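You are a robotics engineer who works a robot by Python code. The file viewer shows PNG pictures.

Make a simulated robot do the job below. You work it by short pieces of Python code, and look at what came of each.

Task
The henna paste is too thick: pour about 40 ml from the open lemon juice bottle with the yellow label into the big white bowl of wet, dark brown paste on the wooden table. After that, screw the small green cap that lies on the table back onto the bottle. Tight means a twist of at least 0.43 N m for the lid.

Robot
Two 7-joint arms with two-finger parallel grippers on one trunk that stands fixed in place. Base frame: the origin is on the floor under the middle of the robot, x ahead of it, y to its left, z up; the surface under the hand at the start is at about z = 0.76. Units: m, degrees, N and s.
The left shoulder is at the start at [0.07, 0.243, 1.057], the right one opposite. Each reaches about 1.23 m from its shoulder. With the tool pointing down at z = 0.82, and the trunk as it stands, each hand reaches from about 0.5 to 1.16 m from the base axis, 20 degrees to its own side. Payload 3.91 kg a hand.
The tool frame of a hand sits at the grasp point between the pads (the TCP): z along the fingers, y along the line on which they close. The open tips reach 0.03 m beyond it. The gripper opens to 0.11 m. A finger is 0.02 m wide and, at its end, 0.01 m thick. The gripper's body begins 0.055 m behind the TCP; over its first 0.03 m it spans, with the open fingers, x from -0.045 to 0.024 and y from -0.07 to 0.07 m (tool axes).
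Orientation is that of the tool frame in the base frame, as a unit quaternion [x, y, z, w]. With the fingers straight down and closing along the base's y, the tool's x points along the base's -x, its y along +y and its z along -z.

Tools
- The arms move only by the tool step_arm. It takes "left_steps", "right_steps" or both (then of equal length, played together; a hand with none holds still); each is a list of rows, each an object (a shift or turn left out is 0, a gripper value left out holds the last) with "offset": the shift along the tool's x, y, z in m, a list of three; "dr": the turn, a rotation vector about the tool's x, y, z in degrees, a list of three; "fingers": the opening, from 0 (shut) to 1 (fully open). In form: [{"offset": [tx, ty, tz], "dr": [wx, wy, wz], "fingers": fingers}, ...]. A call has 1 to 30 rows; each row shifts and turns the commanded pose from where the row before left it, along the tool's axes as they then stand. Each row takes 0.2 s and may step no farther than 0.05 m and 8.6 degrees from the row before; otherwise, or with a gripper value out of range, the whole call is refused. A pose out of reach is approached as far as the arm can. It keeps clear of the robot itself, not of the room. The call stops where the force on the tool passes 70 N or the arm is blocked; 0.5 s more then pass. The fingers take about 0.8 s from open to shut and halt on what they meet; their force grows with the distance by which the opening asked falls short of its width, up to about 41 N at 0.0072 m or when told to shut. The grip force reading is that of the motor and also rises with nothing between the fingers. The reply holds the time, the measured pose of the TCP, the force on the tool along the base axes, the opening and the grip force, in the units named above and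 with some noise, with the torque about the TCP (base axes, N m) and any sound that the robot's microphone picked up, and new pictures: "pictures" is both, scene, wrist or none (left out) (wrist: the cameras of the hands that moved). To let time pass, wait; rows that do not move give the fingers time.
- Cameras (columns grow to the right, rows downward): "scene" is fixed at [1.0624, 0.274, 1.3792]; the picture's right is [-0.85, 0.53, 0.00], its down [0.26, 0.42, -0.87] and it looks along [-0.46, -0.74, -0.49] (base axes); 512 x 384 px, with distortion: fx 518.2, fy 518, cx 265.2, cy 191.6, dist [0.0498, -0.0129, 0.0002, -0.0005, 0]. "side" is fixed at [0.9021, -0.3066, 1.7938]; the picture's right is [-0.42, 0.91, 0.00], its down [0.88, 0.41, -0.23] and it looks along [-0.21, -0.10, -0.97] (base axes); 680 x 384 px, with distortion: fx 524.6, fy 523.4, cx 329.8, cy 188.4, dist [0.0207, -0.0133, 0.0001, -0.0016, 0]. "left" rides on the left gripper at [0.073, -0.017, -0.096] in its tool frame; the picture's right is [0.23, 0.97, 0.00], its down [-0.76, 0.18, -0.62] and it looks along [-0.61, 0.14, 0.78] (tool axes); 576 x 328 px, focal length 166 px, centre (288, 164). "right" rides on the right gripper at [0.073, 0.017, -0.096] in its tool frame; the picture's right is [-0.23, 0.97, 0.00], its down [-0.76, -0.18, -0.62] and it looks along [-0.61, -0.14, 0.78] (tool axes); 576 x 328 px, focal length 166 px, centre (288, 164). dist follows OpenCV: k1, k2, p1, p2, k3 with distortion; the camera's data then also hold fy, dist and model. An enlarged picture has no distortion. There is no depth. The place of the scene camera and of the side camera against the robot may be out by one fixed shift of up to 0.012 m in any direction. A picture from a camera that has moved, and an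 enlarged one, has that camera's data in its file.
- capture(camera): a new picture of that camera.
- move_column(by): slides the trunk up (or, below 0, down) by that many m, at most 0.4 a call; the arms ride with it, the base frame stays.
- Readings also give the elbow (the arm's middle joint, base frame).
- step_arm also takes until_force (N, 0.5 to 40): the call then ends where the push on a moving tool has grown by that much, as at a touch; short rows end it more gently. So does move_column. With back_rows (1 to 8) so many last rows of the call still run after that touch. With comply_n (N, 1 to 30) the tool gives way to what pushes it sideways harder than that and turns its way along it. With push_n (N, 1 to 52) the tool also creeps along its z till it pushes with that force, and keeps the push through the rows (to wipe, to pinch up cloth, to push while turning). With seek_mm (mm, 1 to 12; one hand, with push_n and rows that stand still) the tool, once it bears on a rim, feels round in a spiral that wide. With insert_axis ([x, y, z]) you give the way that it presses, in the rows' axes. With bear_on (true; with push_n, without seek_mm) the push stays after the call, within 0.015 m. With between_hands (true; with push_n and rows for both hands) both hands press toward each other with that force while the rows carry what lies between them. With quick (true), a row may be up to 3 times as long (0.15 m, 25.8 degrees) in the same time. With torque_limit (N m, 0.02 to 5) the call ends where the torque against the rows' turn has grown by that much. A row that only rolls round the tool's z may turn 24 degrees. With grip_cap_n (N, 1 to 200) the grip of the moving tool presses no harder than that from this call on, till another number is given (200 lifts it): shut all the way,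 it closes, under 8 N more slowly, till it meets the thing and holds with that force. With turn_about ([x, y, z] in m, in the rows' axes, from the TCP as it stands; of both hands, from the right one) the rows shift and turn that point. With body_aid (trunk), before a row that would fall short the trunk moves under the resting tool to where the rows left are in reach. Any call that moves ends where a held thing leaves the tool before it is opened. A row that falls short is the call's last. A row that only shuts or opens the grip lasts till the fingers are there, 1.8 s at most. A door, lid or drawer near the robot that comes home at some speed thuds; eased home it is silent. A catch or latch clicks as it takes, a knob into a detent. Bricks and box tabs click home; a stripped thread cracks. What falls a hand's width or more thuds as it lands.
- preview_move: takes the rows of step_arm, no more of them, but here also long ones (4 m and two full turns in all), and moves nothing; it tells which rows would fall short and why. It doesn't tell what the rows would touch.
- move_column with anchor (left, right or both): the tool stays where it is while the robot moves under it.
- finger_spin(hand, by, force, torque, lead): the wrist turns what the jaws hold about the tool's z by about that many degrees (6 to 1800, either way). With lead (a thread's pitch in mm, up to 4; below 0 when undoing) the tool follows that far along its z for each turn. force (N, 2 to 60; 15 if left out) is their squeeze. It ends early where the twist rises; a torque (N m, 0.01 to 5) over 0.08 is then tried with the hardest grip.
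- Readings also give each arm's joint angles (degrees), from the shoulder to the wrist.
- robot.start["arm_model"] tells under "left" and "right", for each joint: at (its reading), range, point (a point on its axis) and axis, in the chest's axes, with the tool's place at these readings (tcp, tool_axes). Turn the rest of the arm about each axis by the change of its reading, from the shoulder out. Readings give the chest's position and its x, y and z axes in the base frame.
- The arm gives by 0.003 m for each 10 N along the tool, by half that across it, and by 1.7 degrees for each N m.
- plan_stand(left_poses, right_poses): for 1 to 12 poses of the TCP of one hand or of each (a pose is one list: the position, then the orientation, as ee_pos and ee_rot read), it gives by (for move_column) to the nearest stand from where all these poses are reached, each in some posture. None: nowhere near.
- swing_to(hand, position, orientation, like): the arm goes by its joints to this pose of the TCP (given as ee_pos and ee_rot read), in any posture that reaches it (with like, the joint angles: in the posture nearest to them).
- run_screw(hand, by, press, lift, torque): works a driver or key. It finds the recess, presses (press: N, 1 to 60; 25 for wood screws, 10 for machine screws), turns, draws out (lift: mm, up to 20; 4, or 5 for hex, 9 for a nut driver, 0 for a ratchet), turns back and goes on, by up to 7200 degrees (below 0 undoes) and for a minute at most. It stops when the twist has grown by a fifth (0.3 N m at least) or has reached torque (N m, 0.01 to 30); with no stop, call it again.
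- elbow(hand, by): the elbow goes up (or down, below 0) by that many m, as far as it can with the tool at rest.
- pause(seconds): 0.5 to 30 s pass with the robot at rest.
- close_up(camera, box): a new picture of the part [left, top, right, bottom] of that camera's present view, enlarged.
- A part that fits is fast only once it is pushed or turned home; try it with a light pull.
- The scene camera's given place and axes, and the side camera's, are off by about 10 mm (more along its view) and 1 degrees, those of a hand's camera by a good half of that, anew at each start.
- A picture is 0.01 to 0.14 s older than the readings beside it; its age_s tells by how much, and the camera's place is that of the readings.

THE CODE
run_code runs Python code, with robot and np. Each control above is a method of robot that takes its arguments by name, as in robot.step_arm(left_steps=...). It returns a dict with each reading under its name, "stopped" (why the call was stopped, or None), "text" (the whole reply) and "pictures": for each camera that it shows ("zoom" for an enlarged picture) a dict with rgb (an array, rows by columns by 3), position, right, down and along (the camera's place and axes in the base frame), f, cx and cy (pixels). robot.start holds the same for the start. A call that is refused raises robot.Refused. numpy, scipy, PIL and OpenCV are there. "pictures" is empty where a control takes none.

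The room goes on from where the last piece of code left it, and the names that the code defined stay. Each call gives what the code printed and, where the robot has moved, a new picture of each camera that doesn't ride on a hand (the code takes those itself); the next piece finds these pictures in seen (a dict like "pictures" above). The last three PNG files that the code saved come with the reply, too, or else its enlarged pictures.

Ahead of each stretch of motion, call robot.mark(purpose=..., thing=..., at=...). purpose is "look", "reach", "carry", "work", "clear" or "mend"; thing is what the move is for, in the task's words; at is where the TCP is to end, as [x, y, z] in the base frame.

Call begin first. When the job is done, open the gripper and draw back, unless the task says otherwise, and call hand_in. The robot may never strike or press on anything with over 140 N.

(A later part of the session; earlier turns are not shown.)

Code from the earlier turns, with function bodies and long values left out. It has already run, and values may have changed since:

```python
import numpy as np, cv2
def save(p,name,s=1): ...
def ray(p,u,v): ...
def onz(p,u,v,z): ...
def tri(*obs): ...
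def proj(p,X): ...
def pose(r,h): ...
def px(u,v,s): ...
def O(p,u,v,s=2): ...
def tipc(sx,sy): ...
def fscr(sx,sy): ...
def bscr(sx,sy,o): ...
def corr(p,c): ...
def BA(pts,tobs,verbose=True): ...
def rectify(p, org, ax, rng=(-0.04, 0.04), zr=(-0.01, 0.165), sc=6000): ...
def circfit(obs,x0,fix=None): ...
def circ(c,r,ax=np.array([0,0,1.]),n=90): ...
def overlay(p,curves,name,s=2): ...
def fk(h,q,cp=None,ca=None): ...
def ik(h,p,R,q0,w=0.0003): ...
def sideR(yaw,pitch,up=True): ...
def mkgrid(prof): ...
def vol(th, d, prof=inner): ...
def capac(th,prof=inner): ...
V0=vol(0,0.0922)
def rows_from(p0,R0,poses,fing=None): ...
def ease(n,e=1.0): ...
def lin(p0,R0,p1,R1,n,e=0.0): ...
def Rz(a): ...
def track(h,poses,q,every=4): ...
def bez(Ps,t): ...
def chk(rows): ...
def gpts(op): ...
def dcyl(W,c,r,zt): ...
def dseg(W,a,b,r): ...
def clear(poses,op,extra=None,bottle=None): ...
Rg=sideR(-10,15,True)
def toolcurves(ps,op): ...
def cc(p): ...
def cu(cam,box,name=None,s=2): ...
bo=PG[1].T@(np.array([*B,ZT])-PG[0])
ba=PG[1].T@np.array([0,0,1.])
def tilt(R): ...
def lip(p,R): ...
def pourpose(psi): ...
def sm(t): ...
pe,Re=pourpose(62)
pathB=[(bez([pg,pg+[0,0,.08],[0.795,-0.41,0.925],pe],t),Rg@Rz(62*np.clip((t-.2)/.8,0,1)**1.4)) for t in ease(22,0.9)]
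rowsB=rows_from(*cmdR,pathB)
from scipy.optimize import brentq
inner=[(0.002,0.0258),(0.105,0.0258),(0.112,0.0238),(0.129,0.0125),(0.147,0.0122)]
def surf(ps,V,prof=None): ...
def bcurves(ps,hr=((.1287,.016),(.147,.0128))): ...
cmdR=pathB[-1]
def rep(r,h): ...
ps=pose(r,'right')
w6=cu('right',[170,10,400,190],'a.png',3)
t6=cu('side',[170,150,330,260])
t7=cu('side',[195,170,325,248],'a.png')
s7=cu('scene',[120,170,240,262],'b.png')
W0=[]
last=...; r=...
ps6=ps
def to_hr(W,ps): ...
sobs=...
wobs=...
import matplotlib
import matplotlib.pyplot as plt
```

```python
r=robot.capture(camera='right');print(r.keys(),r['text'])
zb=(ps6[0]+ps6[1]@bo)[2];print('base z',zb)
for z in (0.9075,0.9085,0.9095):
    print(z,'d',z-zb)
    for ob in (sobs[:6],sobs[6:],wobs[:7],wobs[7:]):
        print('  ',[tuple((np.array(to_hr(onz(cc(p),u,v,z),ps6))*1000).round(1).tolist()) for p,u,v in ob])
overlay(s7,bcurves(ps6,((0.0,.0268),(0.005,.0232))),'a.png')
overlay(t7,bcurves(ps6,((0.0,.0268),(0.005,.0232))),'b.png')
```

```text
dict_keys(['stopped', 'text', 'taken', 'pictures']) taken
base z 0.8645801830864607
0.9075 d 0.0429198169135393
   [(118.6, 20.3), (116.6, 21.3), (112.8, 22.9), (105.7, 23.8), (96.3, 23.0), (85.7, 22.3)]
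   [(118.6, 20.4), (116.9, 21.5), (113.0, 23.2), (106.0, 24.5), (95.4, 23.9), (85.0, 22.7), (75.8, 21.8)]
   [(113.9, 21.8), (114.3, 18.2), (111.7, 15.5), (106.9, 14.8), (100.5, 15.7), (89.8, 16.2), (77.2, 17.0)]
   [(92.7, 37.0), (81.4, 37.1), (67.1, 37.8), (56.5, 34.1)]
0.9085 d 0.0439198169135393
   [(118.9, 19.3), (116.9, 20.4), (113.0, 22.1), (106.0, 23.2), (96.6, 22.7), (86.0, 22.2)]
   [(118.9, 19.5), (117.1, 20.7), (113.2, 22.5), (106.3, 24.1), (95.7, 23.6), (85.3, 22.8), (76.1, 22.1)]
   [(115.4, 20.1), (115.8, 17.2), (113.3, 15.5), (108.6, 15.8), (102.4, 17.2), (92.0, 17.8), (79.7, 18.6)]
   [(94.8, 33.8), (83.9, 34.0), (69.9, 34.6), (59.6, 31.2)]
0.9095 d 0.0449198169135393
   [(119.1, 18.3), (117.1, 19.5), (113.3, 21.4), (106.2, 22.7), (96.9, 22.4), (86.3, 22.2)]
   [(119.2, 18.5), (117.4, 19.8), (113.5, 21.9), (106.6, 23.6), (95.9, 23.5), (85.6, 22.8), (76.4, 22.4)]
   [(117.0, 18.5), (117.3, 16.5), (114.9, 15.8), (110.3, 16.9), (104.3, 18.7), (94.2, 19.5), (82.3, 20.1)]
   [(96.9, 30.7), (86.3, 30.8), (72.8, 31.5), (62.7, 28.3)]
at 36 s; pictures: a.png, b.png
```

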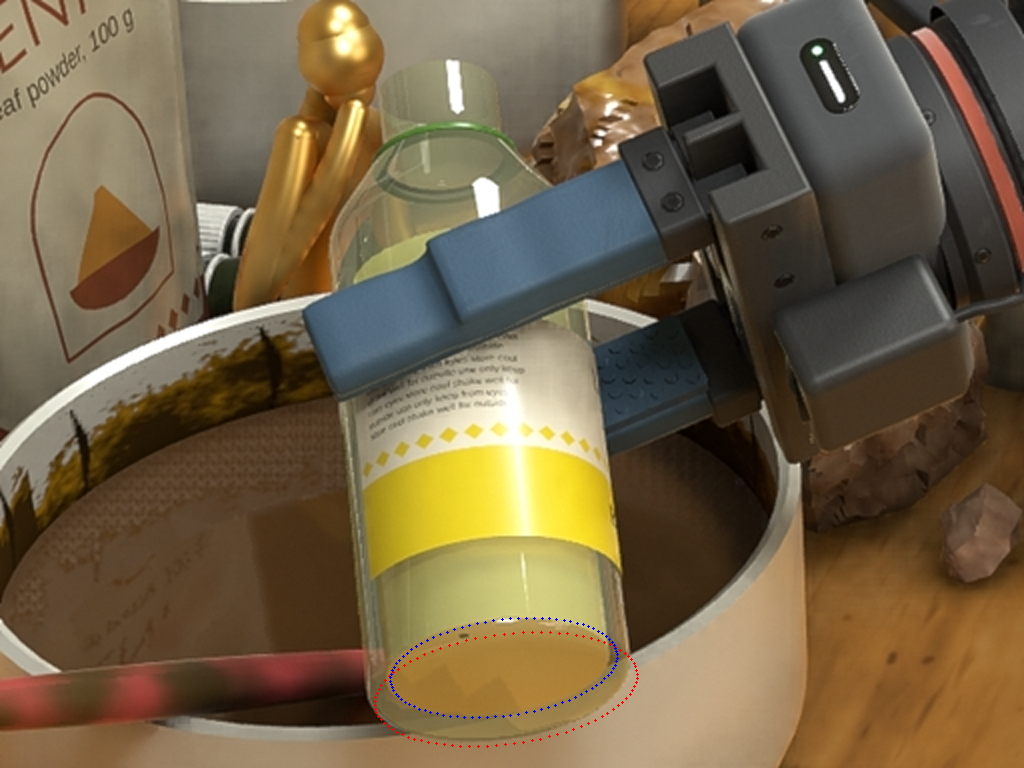

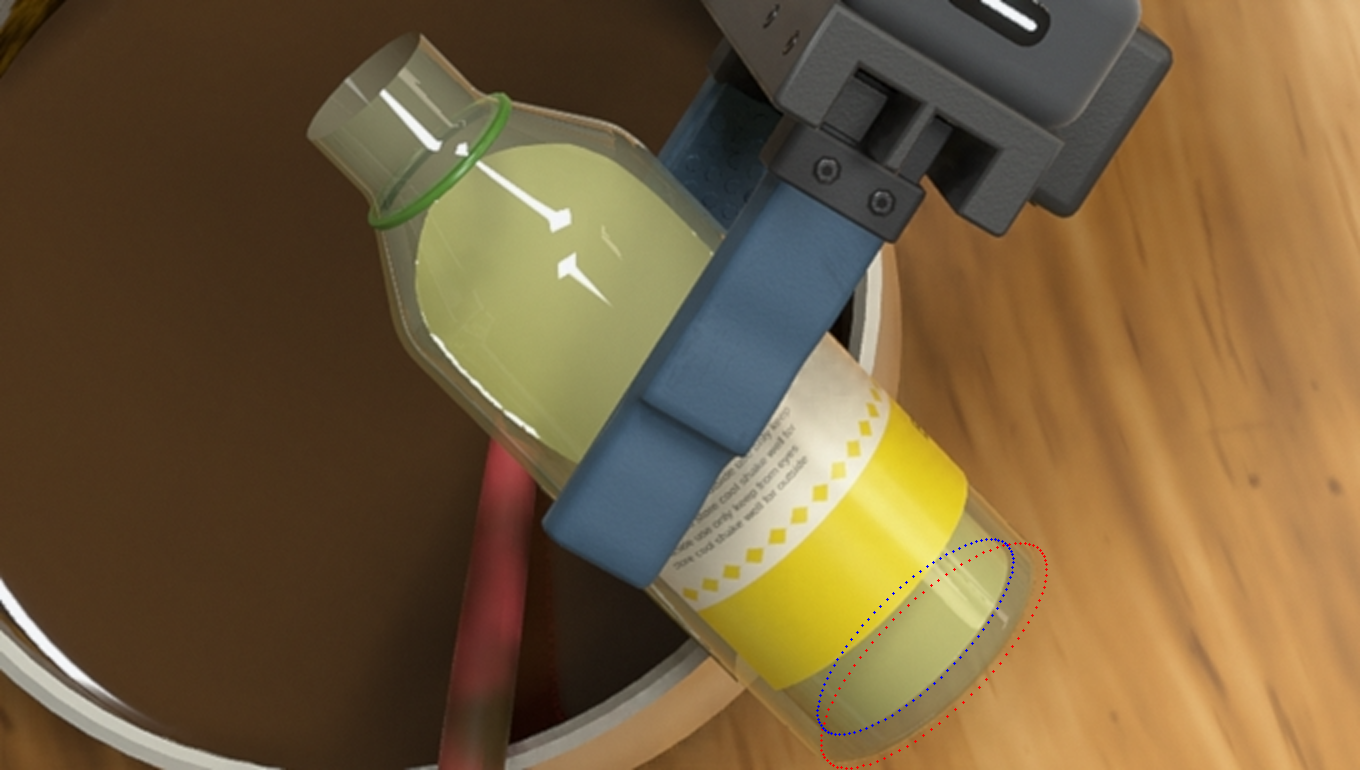

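```python
for z in (0.9113,0.9117,0.9121):
    print(z,'d',z-zb)
    for ob in (sobs[:6],sobs[6:],wobs[:7],wobs[7:]):
        print('  ',[tuple((np.array(to_hr(onz(cc(p),u,v,z),ps6))*1000).round(1).tolist()) for p,u,v in ob])
th=tilt(ps6[1])
profA=inner
profB=[(0.005,0.0232),(0.103,0.0232),(0.112,0.0212),(0.129,0.0098),(0.147,0.0095)]
profC=[(0.004,0.024),(0.103,0.024),(0.112,0.022),(0.129,0.0108),(0.147,0.0105)]
for pr in (profA,profB,profC):
    v0=vol(0,.0922,pr);v1=vol(th,0.9117-zb,pr);print(round(v0,1),round(v1,1),round(vol(0,1,pr)),[(t,round(v1-capac(t,pr),1)) for t in range(73,85)])
```

```text
0.9113 d 0.046719816913539325
   [(119.6, 16.6), (117.6, 18.0), (113.8, 20.2), (106.7, 21.8), (97.4, 22.0), (86.8, 22.3)]
   [(119.6, 16.9), (117.8, 18.4), (114.0, 20.8), (107.0, 23.0), (96.4, 23.3), (86.1, 23.1), (76.9, 23.1)]
   [(119.7, 16.3), (120.0, 16.1), (117.8, 17.0), (113.4, 19.3), (107.7, 21.5), (98.1, 22.6), (86.9, 23.0)]
   [(100.7, 25.1), (90.7, 25.1), (77.9, 25.8), (68.4, 23.3)]
0.9117 d 0.04711981691353928
   [(119.7, 16.2), (117.7, 17.6), (113.9, 19.9), (106.8, 21.7), (97.5, 21.9), (87.0, 22.3)]
   [(119.7, 16.5), (117.9, 18.1), (114.1, 20.6), (107.1, 22.8), (96.6, 23.3), (86.2, 23.2), (77.0, 23.3)]
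   [(120.3, 16.0), (120.6, 16.1), (118.4, 17.4), (114.1, 19.8), (108.5, 22.2), (99.0, 23.2), (87.9, 23.7)]
   [(101.6, 23.9), (91.7, 23.8), (79.0, 24.6), (69.6, 22.2)]
0.9121 d 0.04751981691353935
   [(119.8, 15.8), (117.8, 17.3), (114.0, 19.7), (106.9, 21.5), (97.6, 21.9), (87.1, 22.3)]
   [(119.8, 16.1), (118.0, 17.8), (114.2, 20.4), (107.2, 22.7), (96.7, 23.2), (86.4, 23.3), (77.2, 23.4)]
   [(120.9, 15.7), (121.2, 16.2), (119.0, 17.8), (114.8, 20.4), (109.2, 22.8), (99.9, 23.9), (88.9, 24.3)]
   [(102.4, 22.7), (92.6, 22.5), (80.1, 23.3), (70.9, 21.1)]
188.2 187.2 256 [(73, -6.9), (74, -1.1), (75, 5.5), (76, 13.0), (77, 21.1), (78, 29.6), (79, 38.4), (80, 47.4), (81, 56.5), (82, 65.8), (83, 75.0), (84, 84.2)]
147.1 146.9 198 [(73, -16.0), (74, -12.3), (75, -8.0), (76, -3.1), (77, 2.6), (78, 9.1), (79, 16.1), (80, 23.4), (81, 30.9), (82, 38.7), (83, 46.5), (84, 54.5)]
159.2 158.8 215 [(73, -13.3), (74, -8.9), (75, -3.9), (76, 1.8), (77, 8.4), (78, 15.6), (79, 23.1), (80, 31.0), (81, 39.1), (82, 47.3), (83, 55.6), (84, 64.0)]
at 36 s; pictures: none, as the robot has not moved
```

```python
def psi_for(th): return brentq(lambda s:tilt(Rg@Rz(s))-th,30,110)
psi=62
def tilt_to(th,n,e=0.7,still=0):
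    global psi,cmdR,last
    p1=psi_for(th);path=[pourpose(psi+(p1-psi)*t) for t in ease(n,e)]
    r=robot.step_arm(right_steps=rows_from(*cmdR,path)+[{}]*still);last=r;cmdR=path[-1];psi=p1
    rep(r,'right');print('tilt',tilt(pose(r,'right')[1]),'lip',lip(*pose(r,'right')).round(4));return r
robot.mark(purpose='work',thing='pour lemon juice into the bowl of paste',at=[float(v) for v in pourpose(psi_for(81))[0]])
tilt_to(73,10)
r=robot.pause(seconds=15);last=r;print(r['right_mean force'])
ps=pose(r,'right')
VB=vol(0,.0922,profB)
w6=cu('right',[170,10,400,190]);overlay(w6,[surf(ps,VB,profB)]+bcurves(ps),'b.png',3)
t6=cu('side',[195,165,325,243]);overlay(t6,[surf(ps,VB,profB)]+bcurves(ps),'c.png')
```

```text
None {'ee_pos': [0.7926, -0.4882, 0.9005], 'ee_rot': [0.579, -0.542, 0.51, -0.332], 'wrist_force': [0.8, 1.1, -2.6], 'moment': [-0.02, 0.02, 0.0], 'opening': 0.0532, 'grasp_force': 16.0, 'joint angles': [-49.9, 110.9, 30.4, 120.6, 0.0, -51.8, 6.9], 'elbow': [0.2521, -0.7417, 1.1687], "joints allow a turn about the tool's z of": [170.0, -220.0]} ['time_s: 38.3']
tilt 73.16743454969871 lip [ 0.7686 -0.5572  0.9091]
[0.07, -0.03, -2.26]
at 53 s; pictures: scene, side, b.png, c.png
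```

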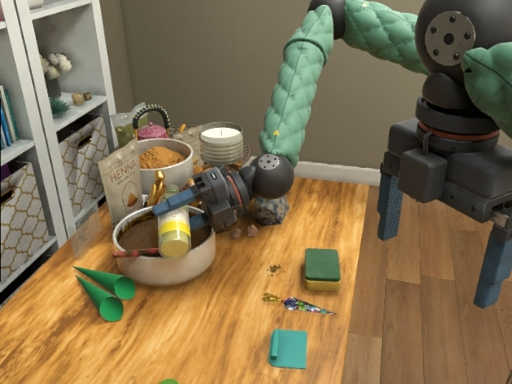

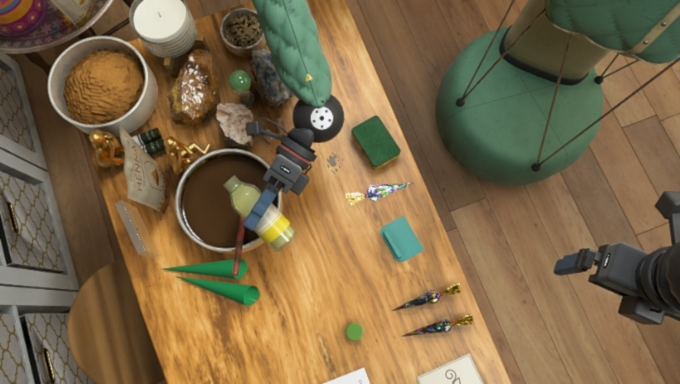

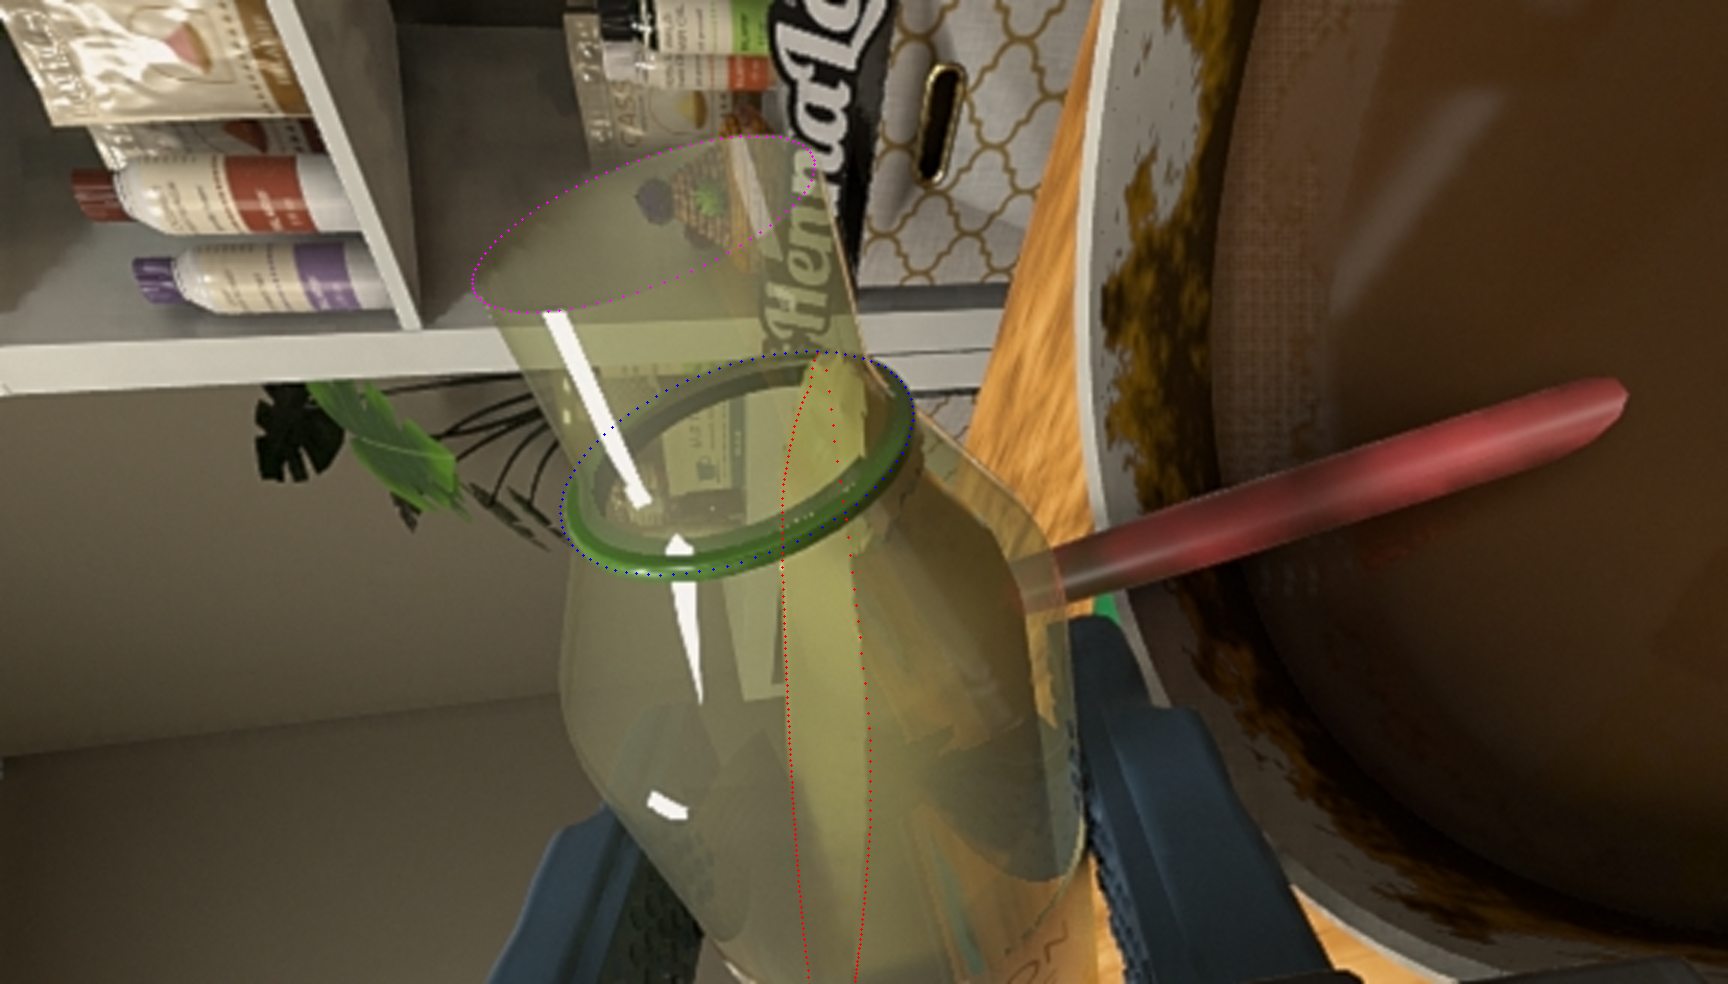

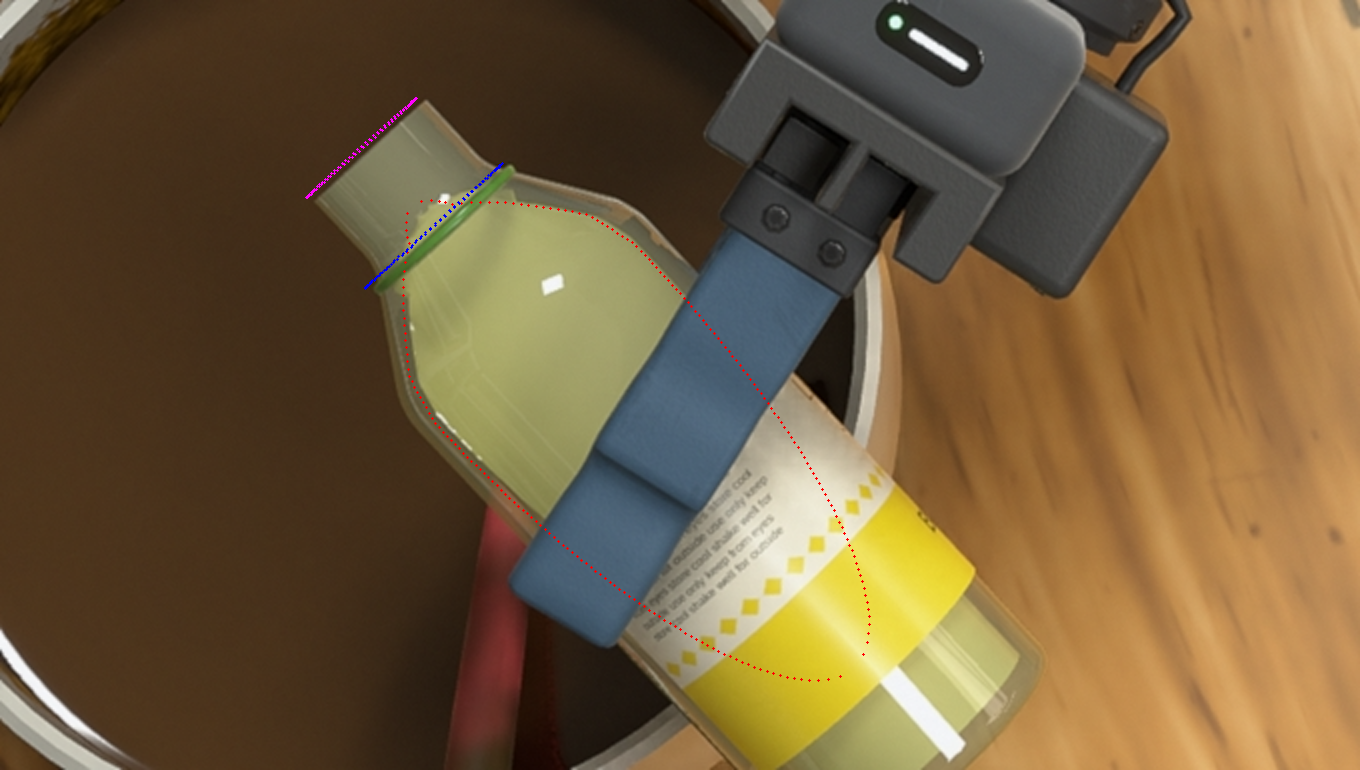

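```python
tilt_to(79.5,12)
ps=pose(last,'right')
cu('right',None,'a.png')
r=robot.pause(seconds=3);last=r;print(r['right_mean force'],r['time_s'])
def look():
    global w6,t6,ps
    ps=pose(last,'right')
    cs=[surf(ps,VB-dv,profB) for dv in (0,20,40)]
    w6=cu('right',[170,10,400,190]);overlay(w6,cs,'b.png',3)
    t6=cu('side',[195,165,325,243]);overlay(t6,bcurves(ps),'c.png')
look()
```

```text
None {'ee_pos': [0.7952, -0.4867, 0.9026], 'ee_rot': [-0.546, 0.575, -0.49, 0.362], 'wrist_force': [-0.6, 0.5, -1.4], 'moment': [-0.05, 0.01, 0.02], 'opening': 0.0532, 'grasp_force': 16.5, 'joint angles': [-48.9, 111.9, 29.0, 120.2, 0.0, -51.5, 14.8], 'elbow': [0.2577, -0.736, 1.1724], "joints allow a turn about the tool's z of": [160.0, -230.0]} ['time_s: 56.0']
tilt 79.57082255840973 lip [ 0.7693 -0.5556  0.903 ]
[0.16, 0.0, -2.07] 59.5
at 61 s; pictures: scene, side, a.png, b.png, c.png
```

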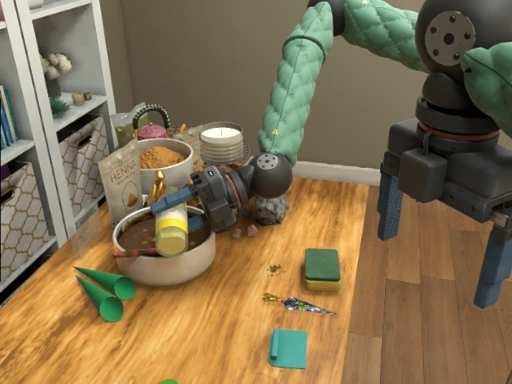

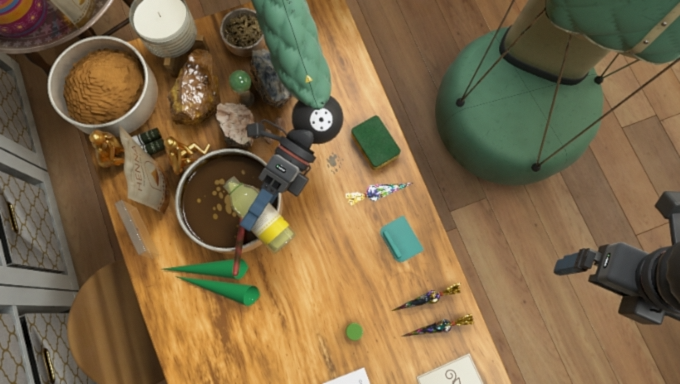

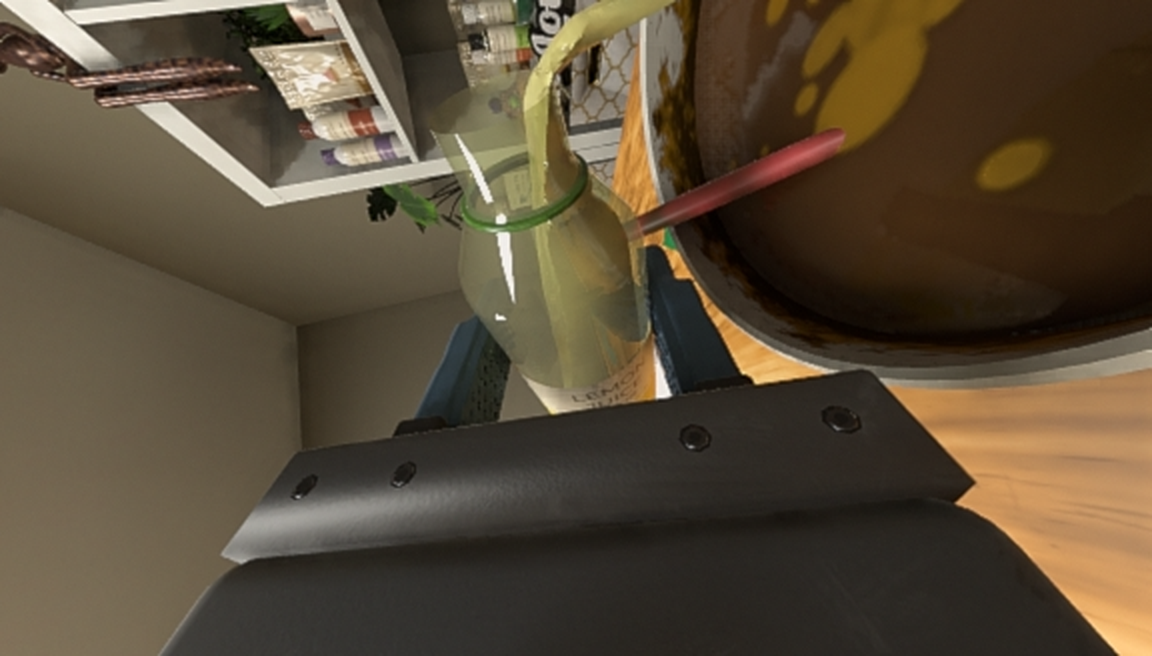

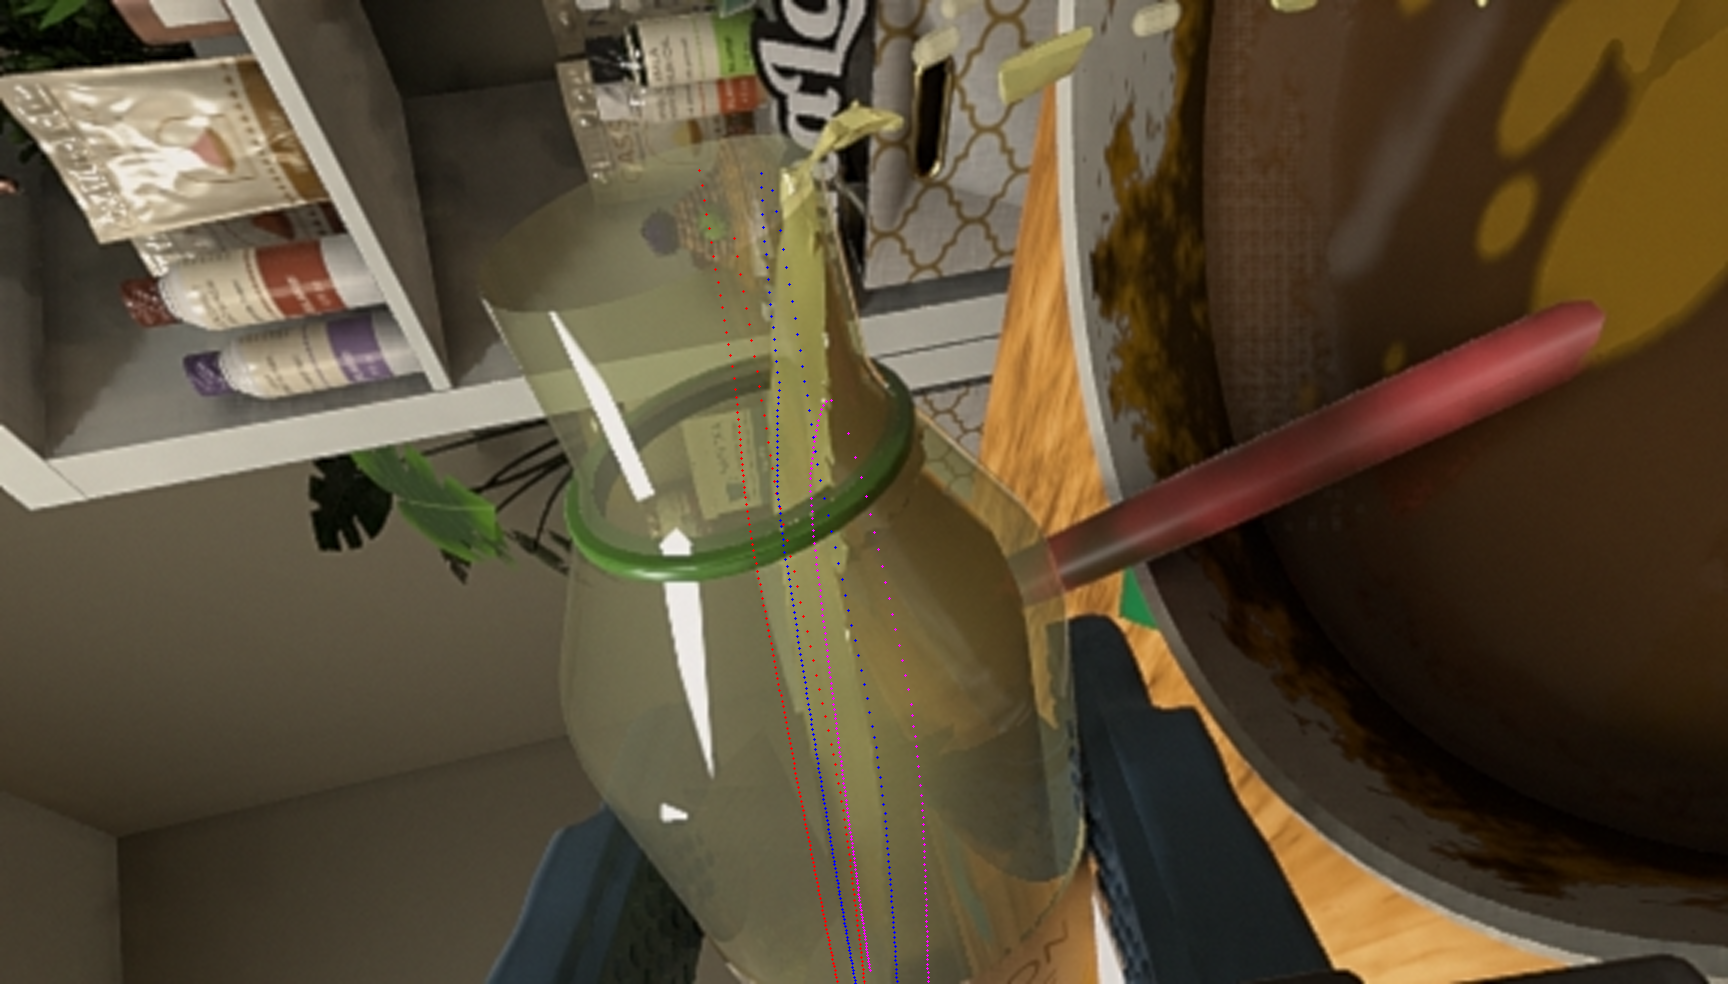

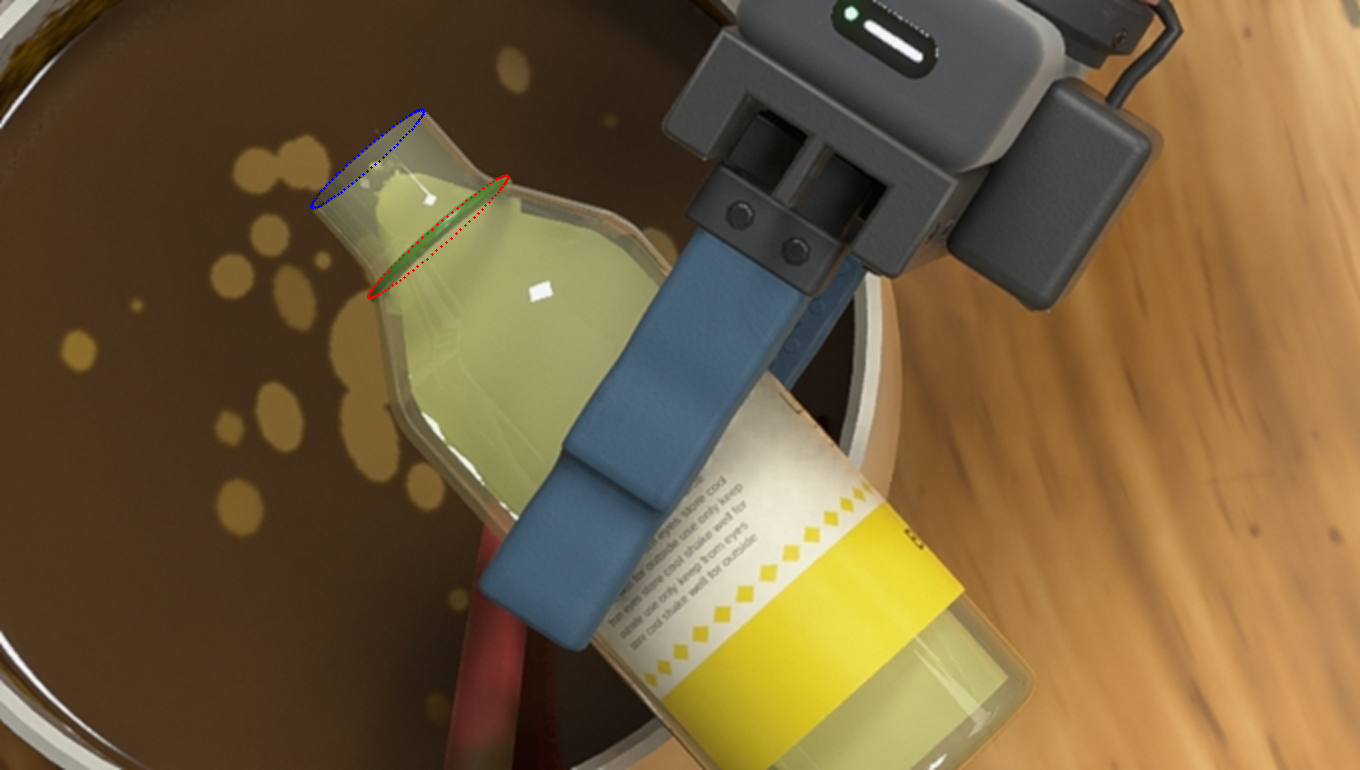

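```python
r=robot.pause(seconds=2);last=r;print(r['right_mean force'],r['time_s'])
def look(dvs=(20,30,40)):
    global w6,ps
    ps=pose(last,'right')
    w6=cu('right',[170,10,400,190],'a.png',3)
    overlay(w6,[surf(ps,VB-dv,profB) for dv in dvs],'b.png',3)
look()
```

```text
[-0.01, -0.03, -1.91] 66.4
at 66 s; pictures: scene, side, a.png, b.png
```

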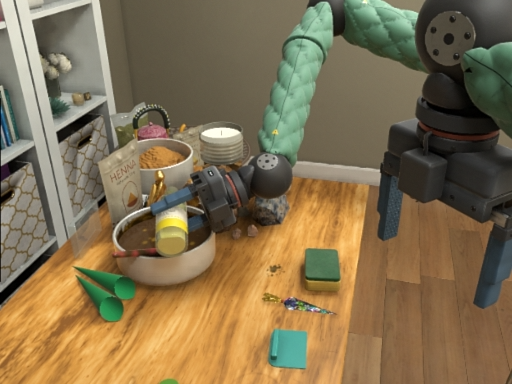

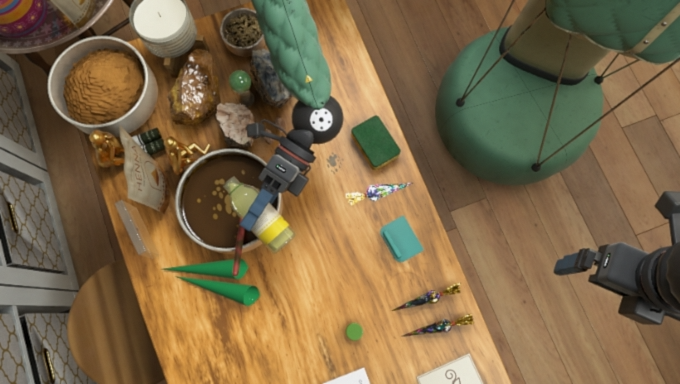

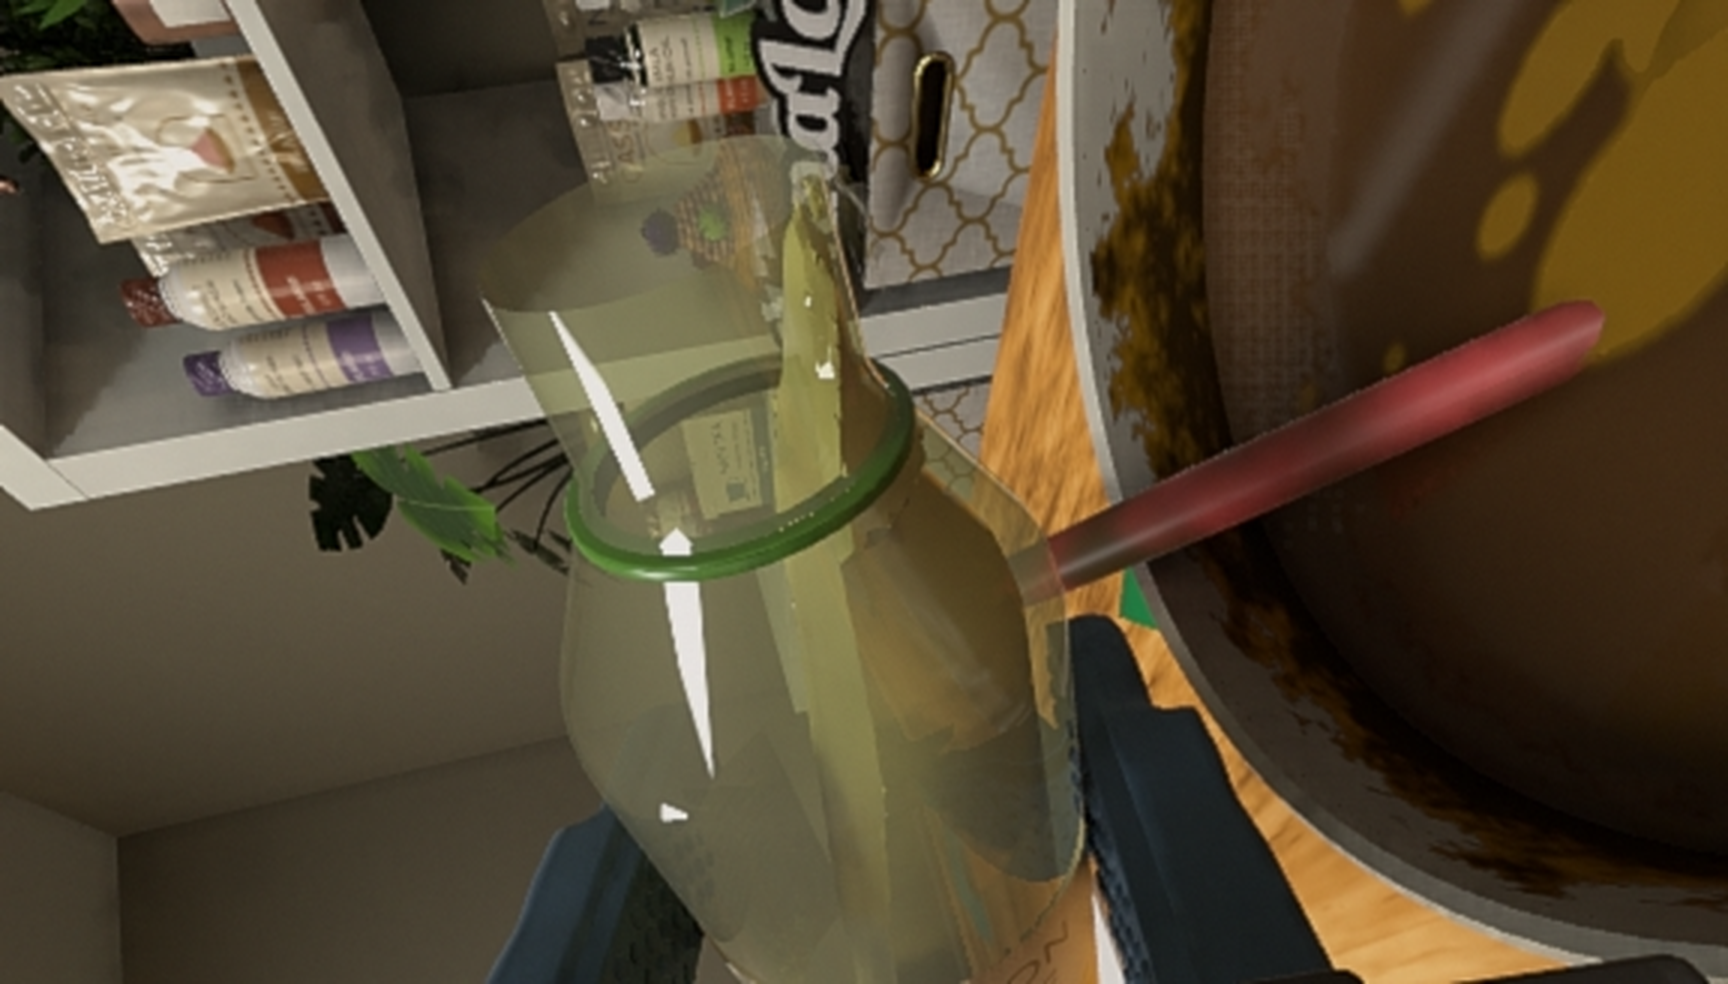

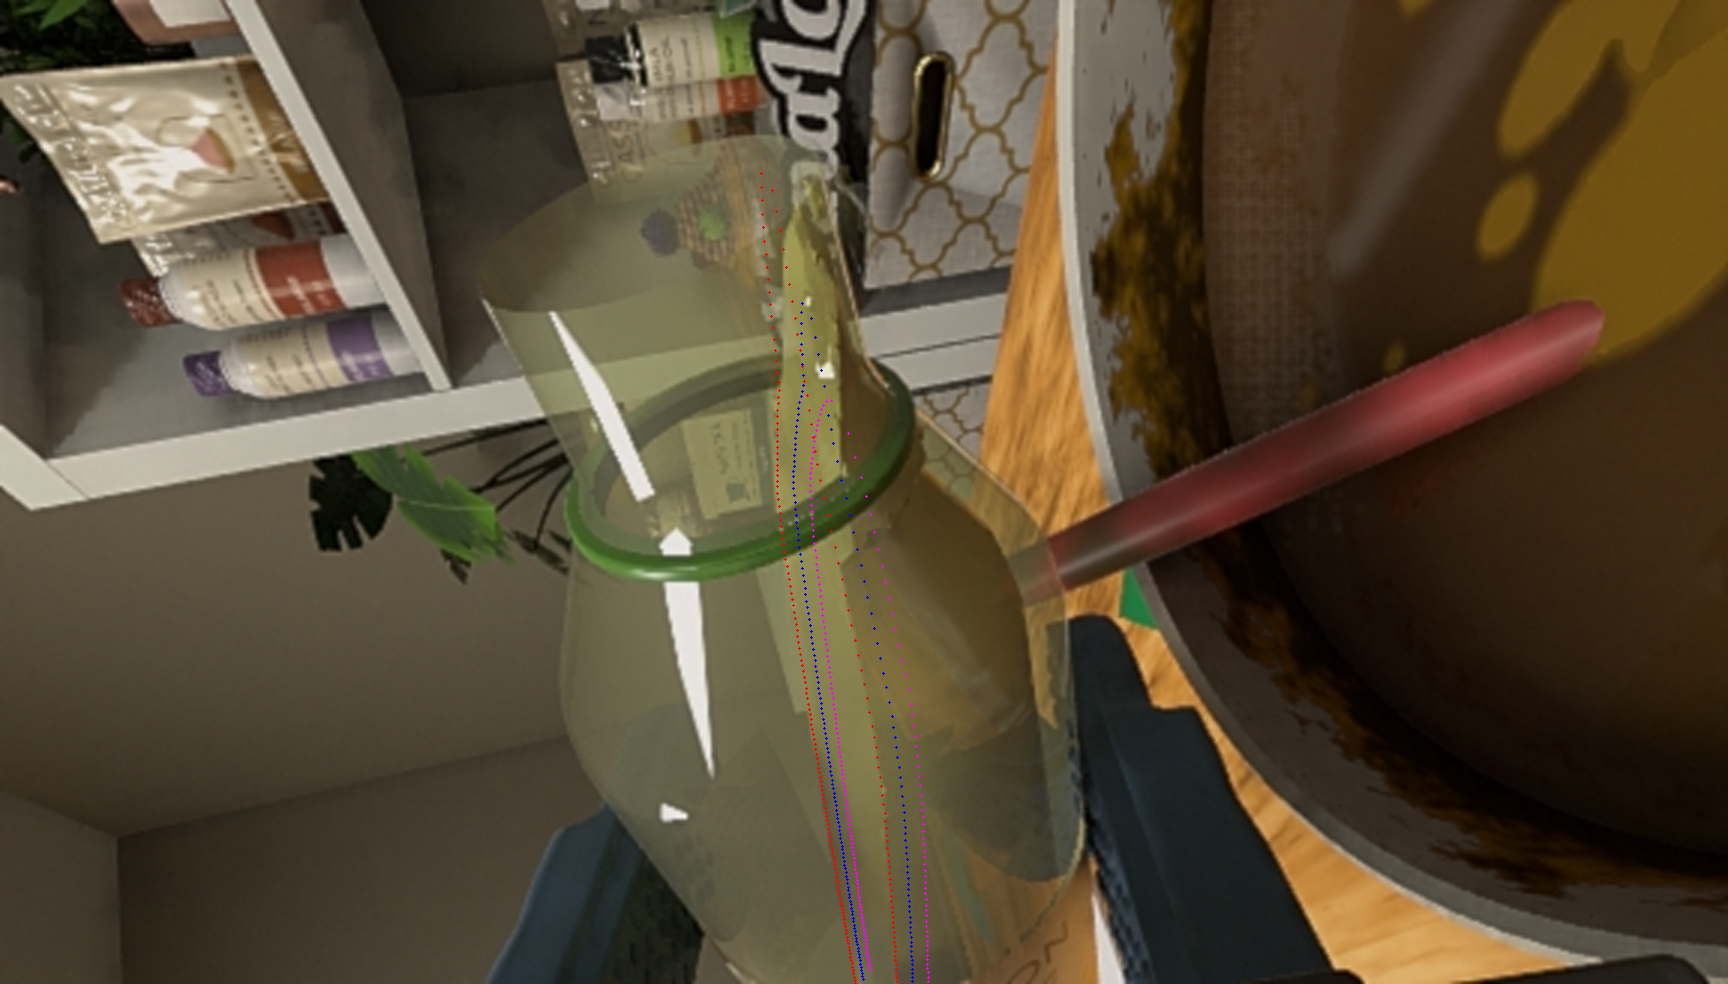

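```python
r=robot.pause(seconds=20);last=r;print(r['right_mean force'],r['time_s'],tilt(pose(r,'right')[1]))
def dv_from(p,pix,ps,prof=profB,s=3):
    out=[]
    v0=vol(0,.0922,prof)
    dvs=np.arange(-6,60,1.0);cs=[(proj(cc(p),surf(ps,v0-dv,prof))+.5)*s-.5 for dv in dvs]
    for u,v,side in pix:
        us=[]
        for c in cs:
            n=len(c)//2;cand=[]
            for hlf in (c[:n],c[n:]):
                o=np.argsort(hlf[:,1]);cand.append(np.interp(v,hlf[o,1],hlf[o,0]))
            us.append(max(cand) if side else min(cand))
        out.append(round(float(np.interp(u,us,dvs)),1))
    return out
print(dv_from(w6,[(855,630,1),(870,700,1),(882,790,1),(888,870,1),(797,620,0),(808,700,0),(823,790,0)],ps))
```

```text
[-0.01, -0.01, -1.97] 86.4 79.57082255840973
[21.2, 21.4, 20.3, 19.4, 21.5, 20.4, 20.9]
at 86 s; pictures: scene, side
```

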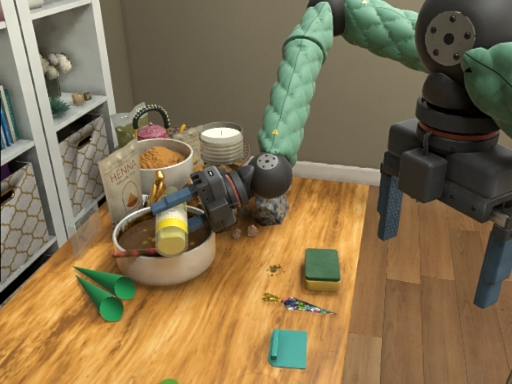

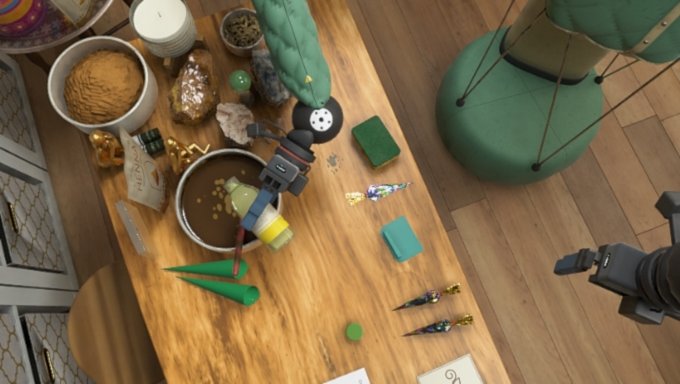

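```python
tilt_to(81.05,4)
r=robot.pause(seconds=7);last=r;print(r['right_mean force'],r['time_s'])
r=robot.pause(seconds=25);last=r;print(r['right_mean force'],r['time_s'],tilt(pose(r,'right')[1]))
look()
```

```text
None {'ee_pos': [0.7965, -0.4892, 0.9022], 'ee_rot': [-0.538, 0.581, -0.486, 0.369], 'wrist_force': [0.1, 0.5, -2.4], 'moment': [-0.03, 0.01, 0.02], 'opening': 0.0532, 'grasp_force': 16.3, 'joint angles': [-49.3, 111.7, 29.6, 120.1, -0.2, -51.4, 15.9], 'elbow': [0.2557, -0.7389, 1.1729], "joints allow a turn about the tool's z of": [160.0, -230.0]} ['time_s: 87.5']
tilt 80.9931665765982 lip [ 0.7702 -0.5579  0.9007]
[-0.06, 0.03, -1.92] 94.6
[-0.08, -0.02, -1.85] 119.7 80.9931665765982
at 120 s; pictures: scene, side, a.png, b.png
```

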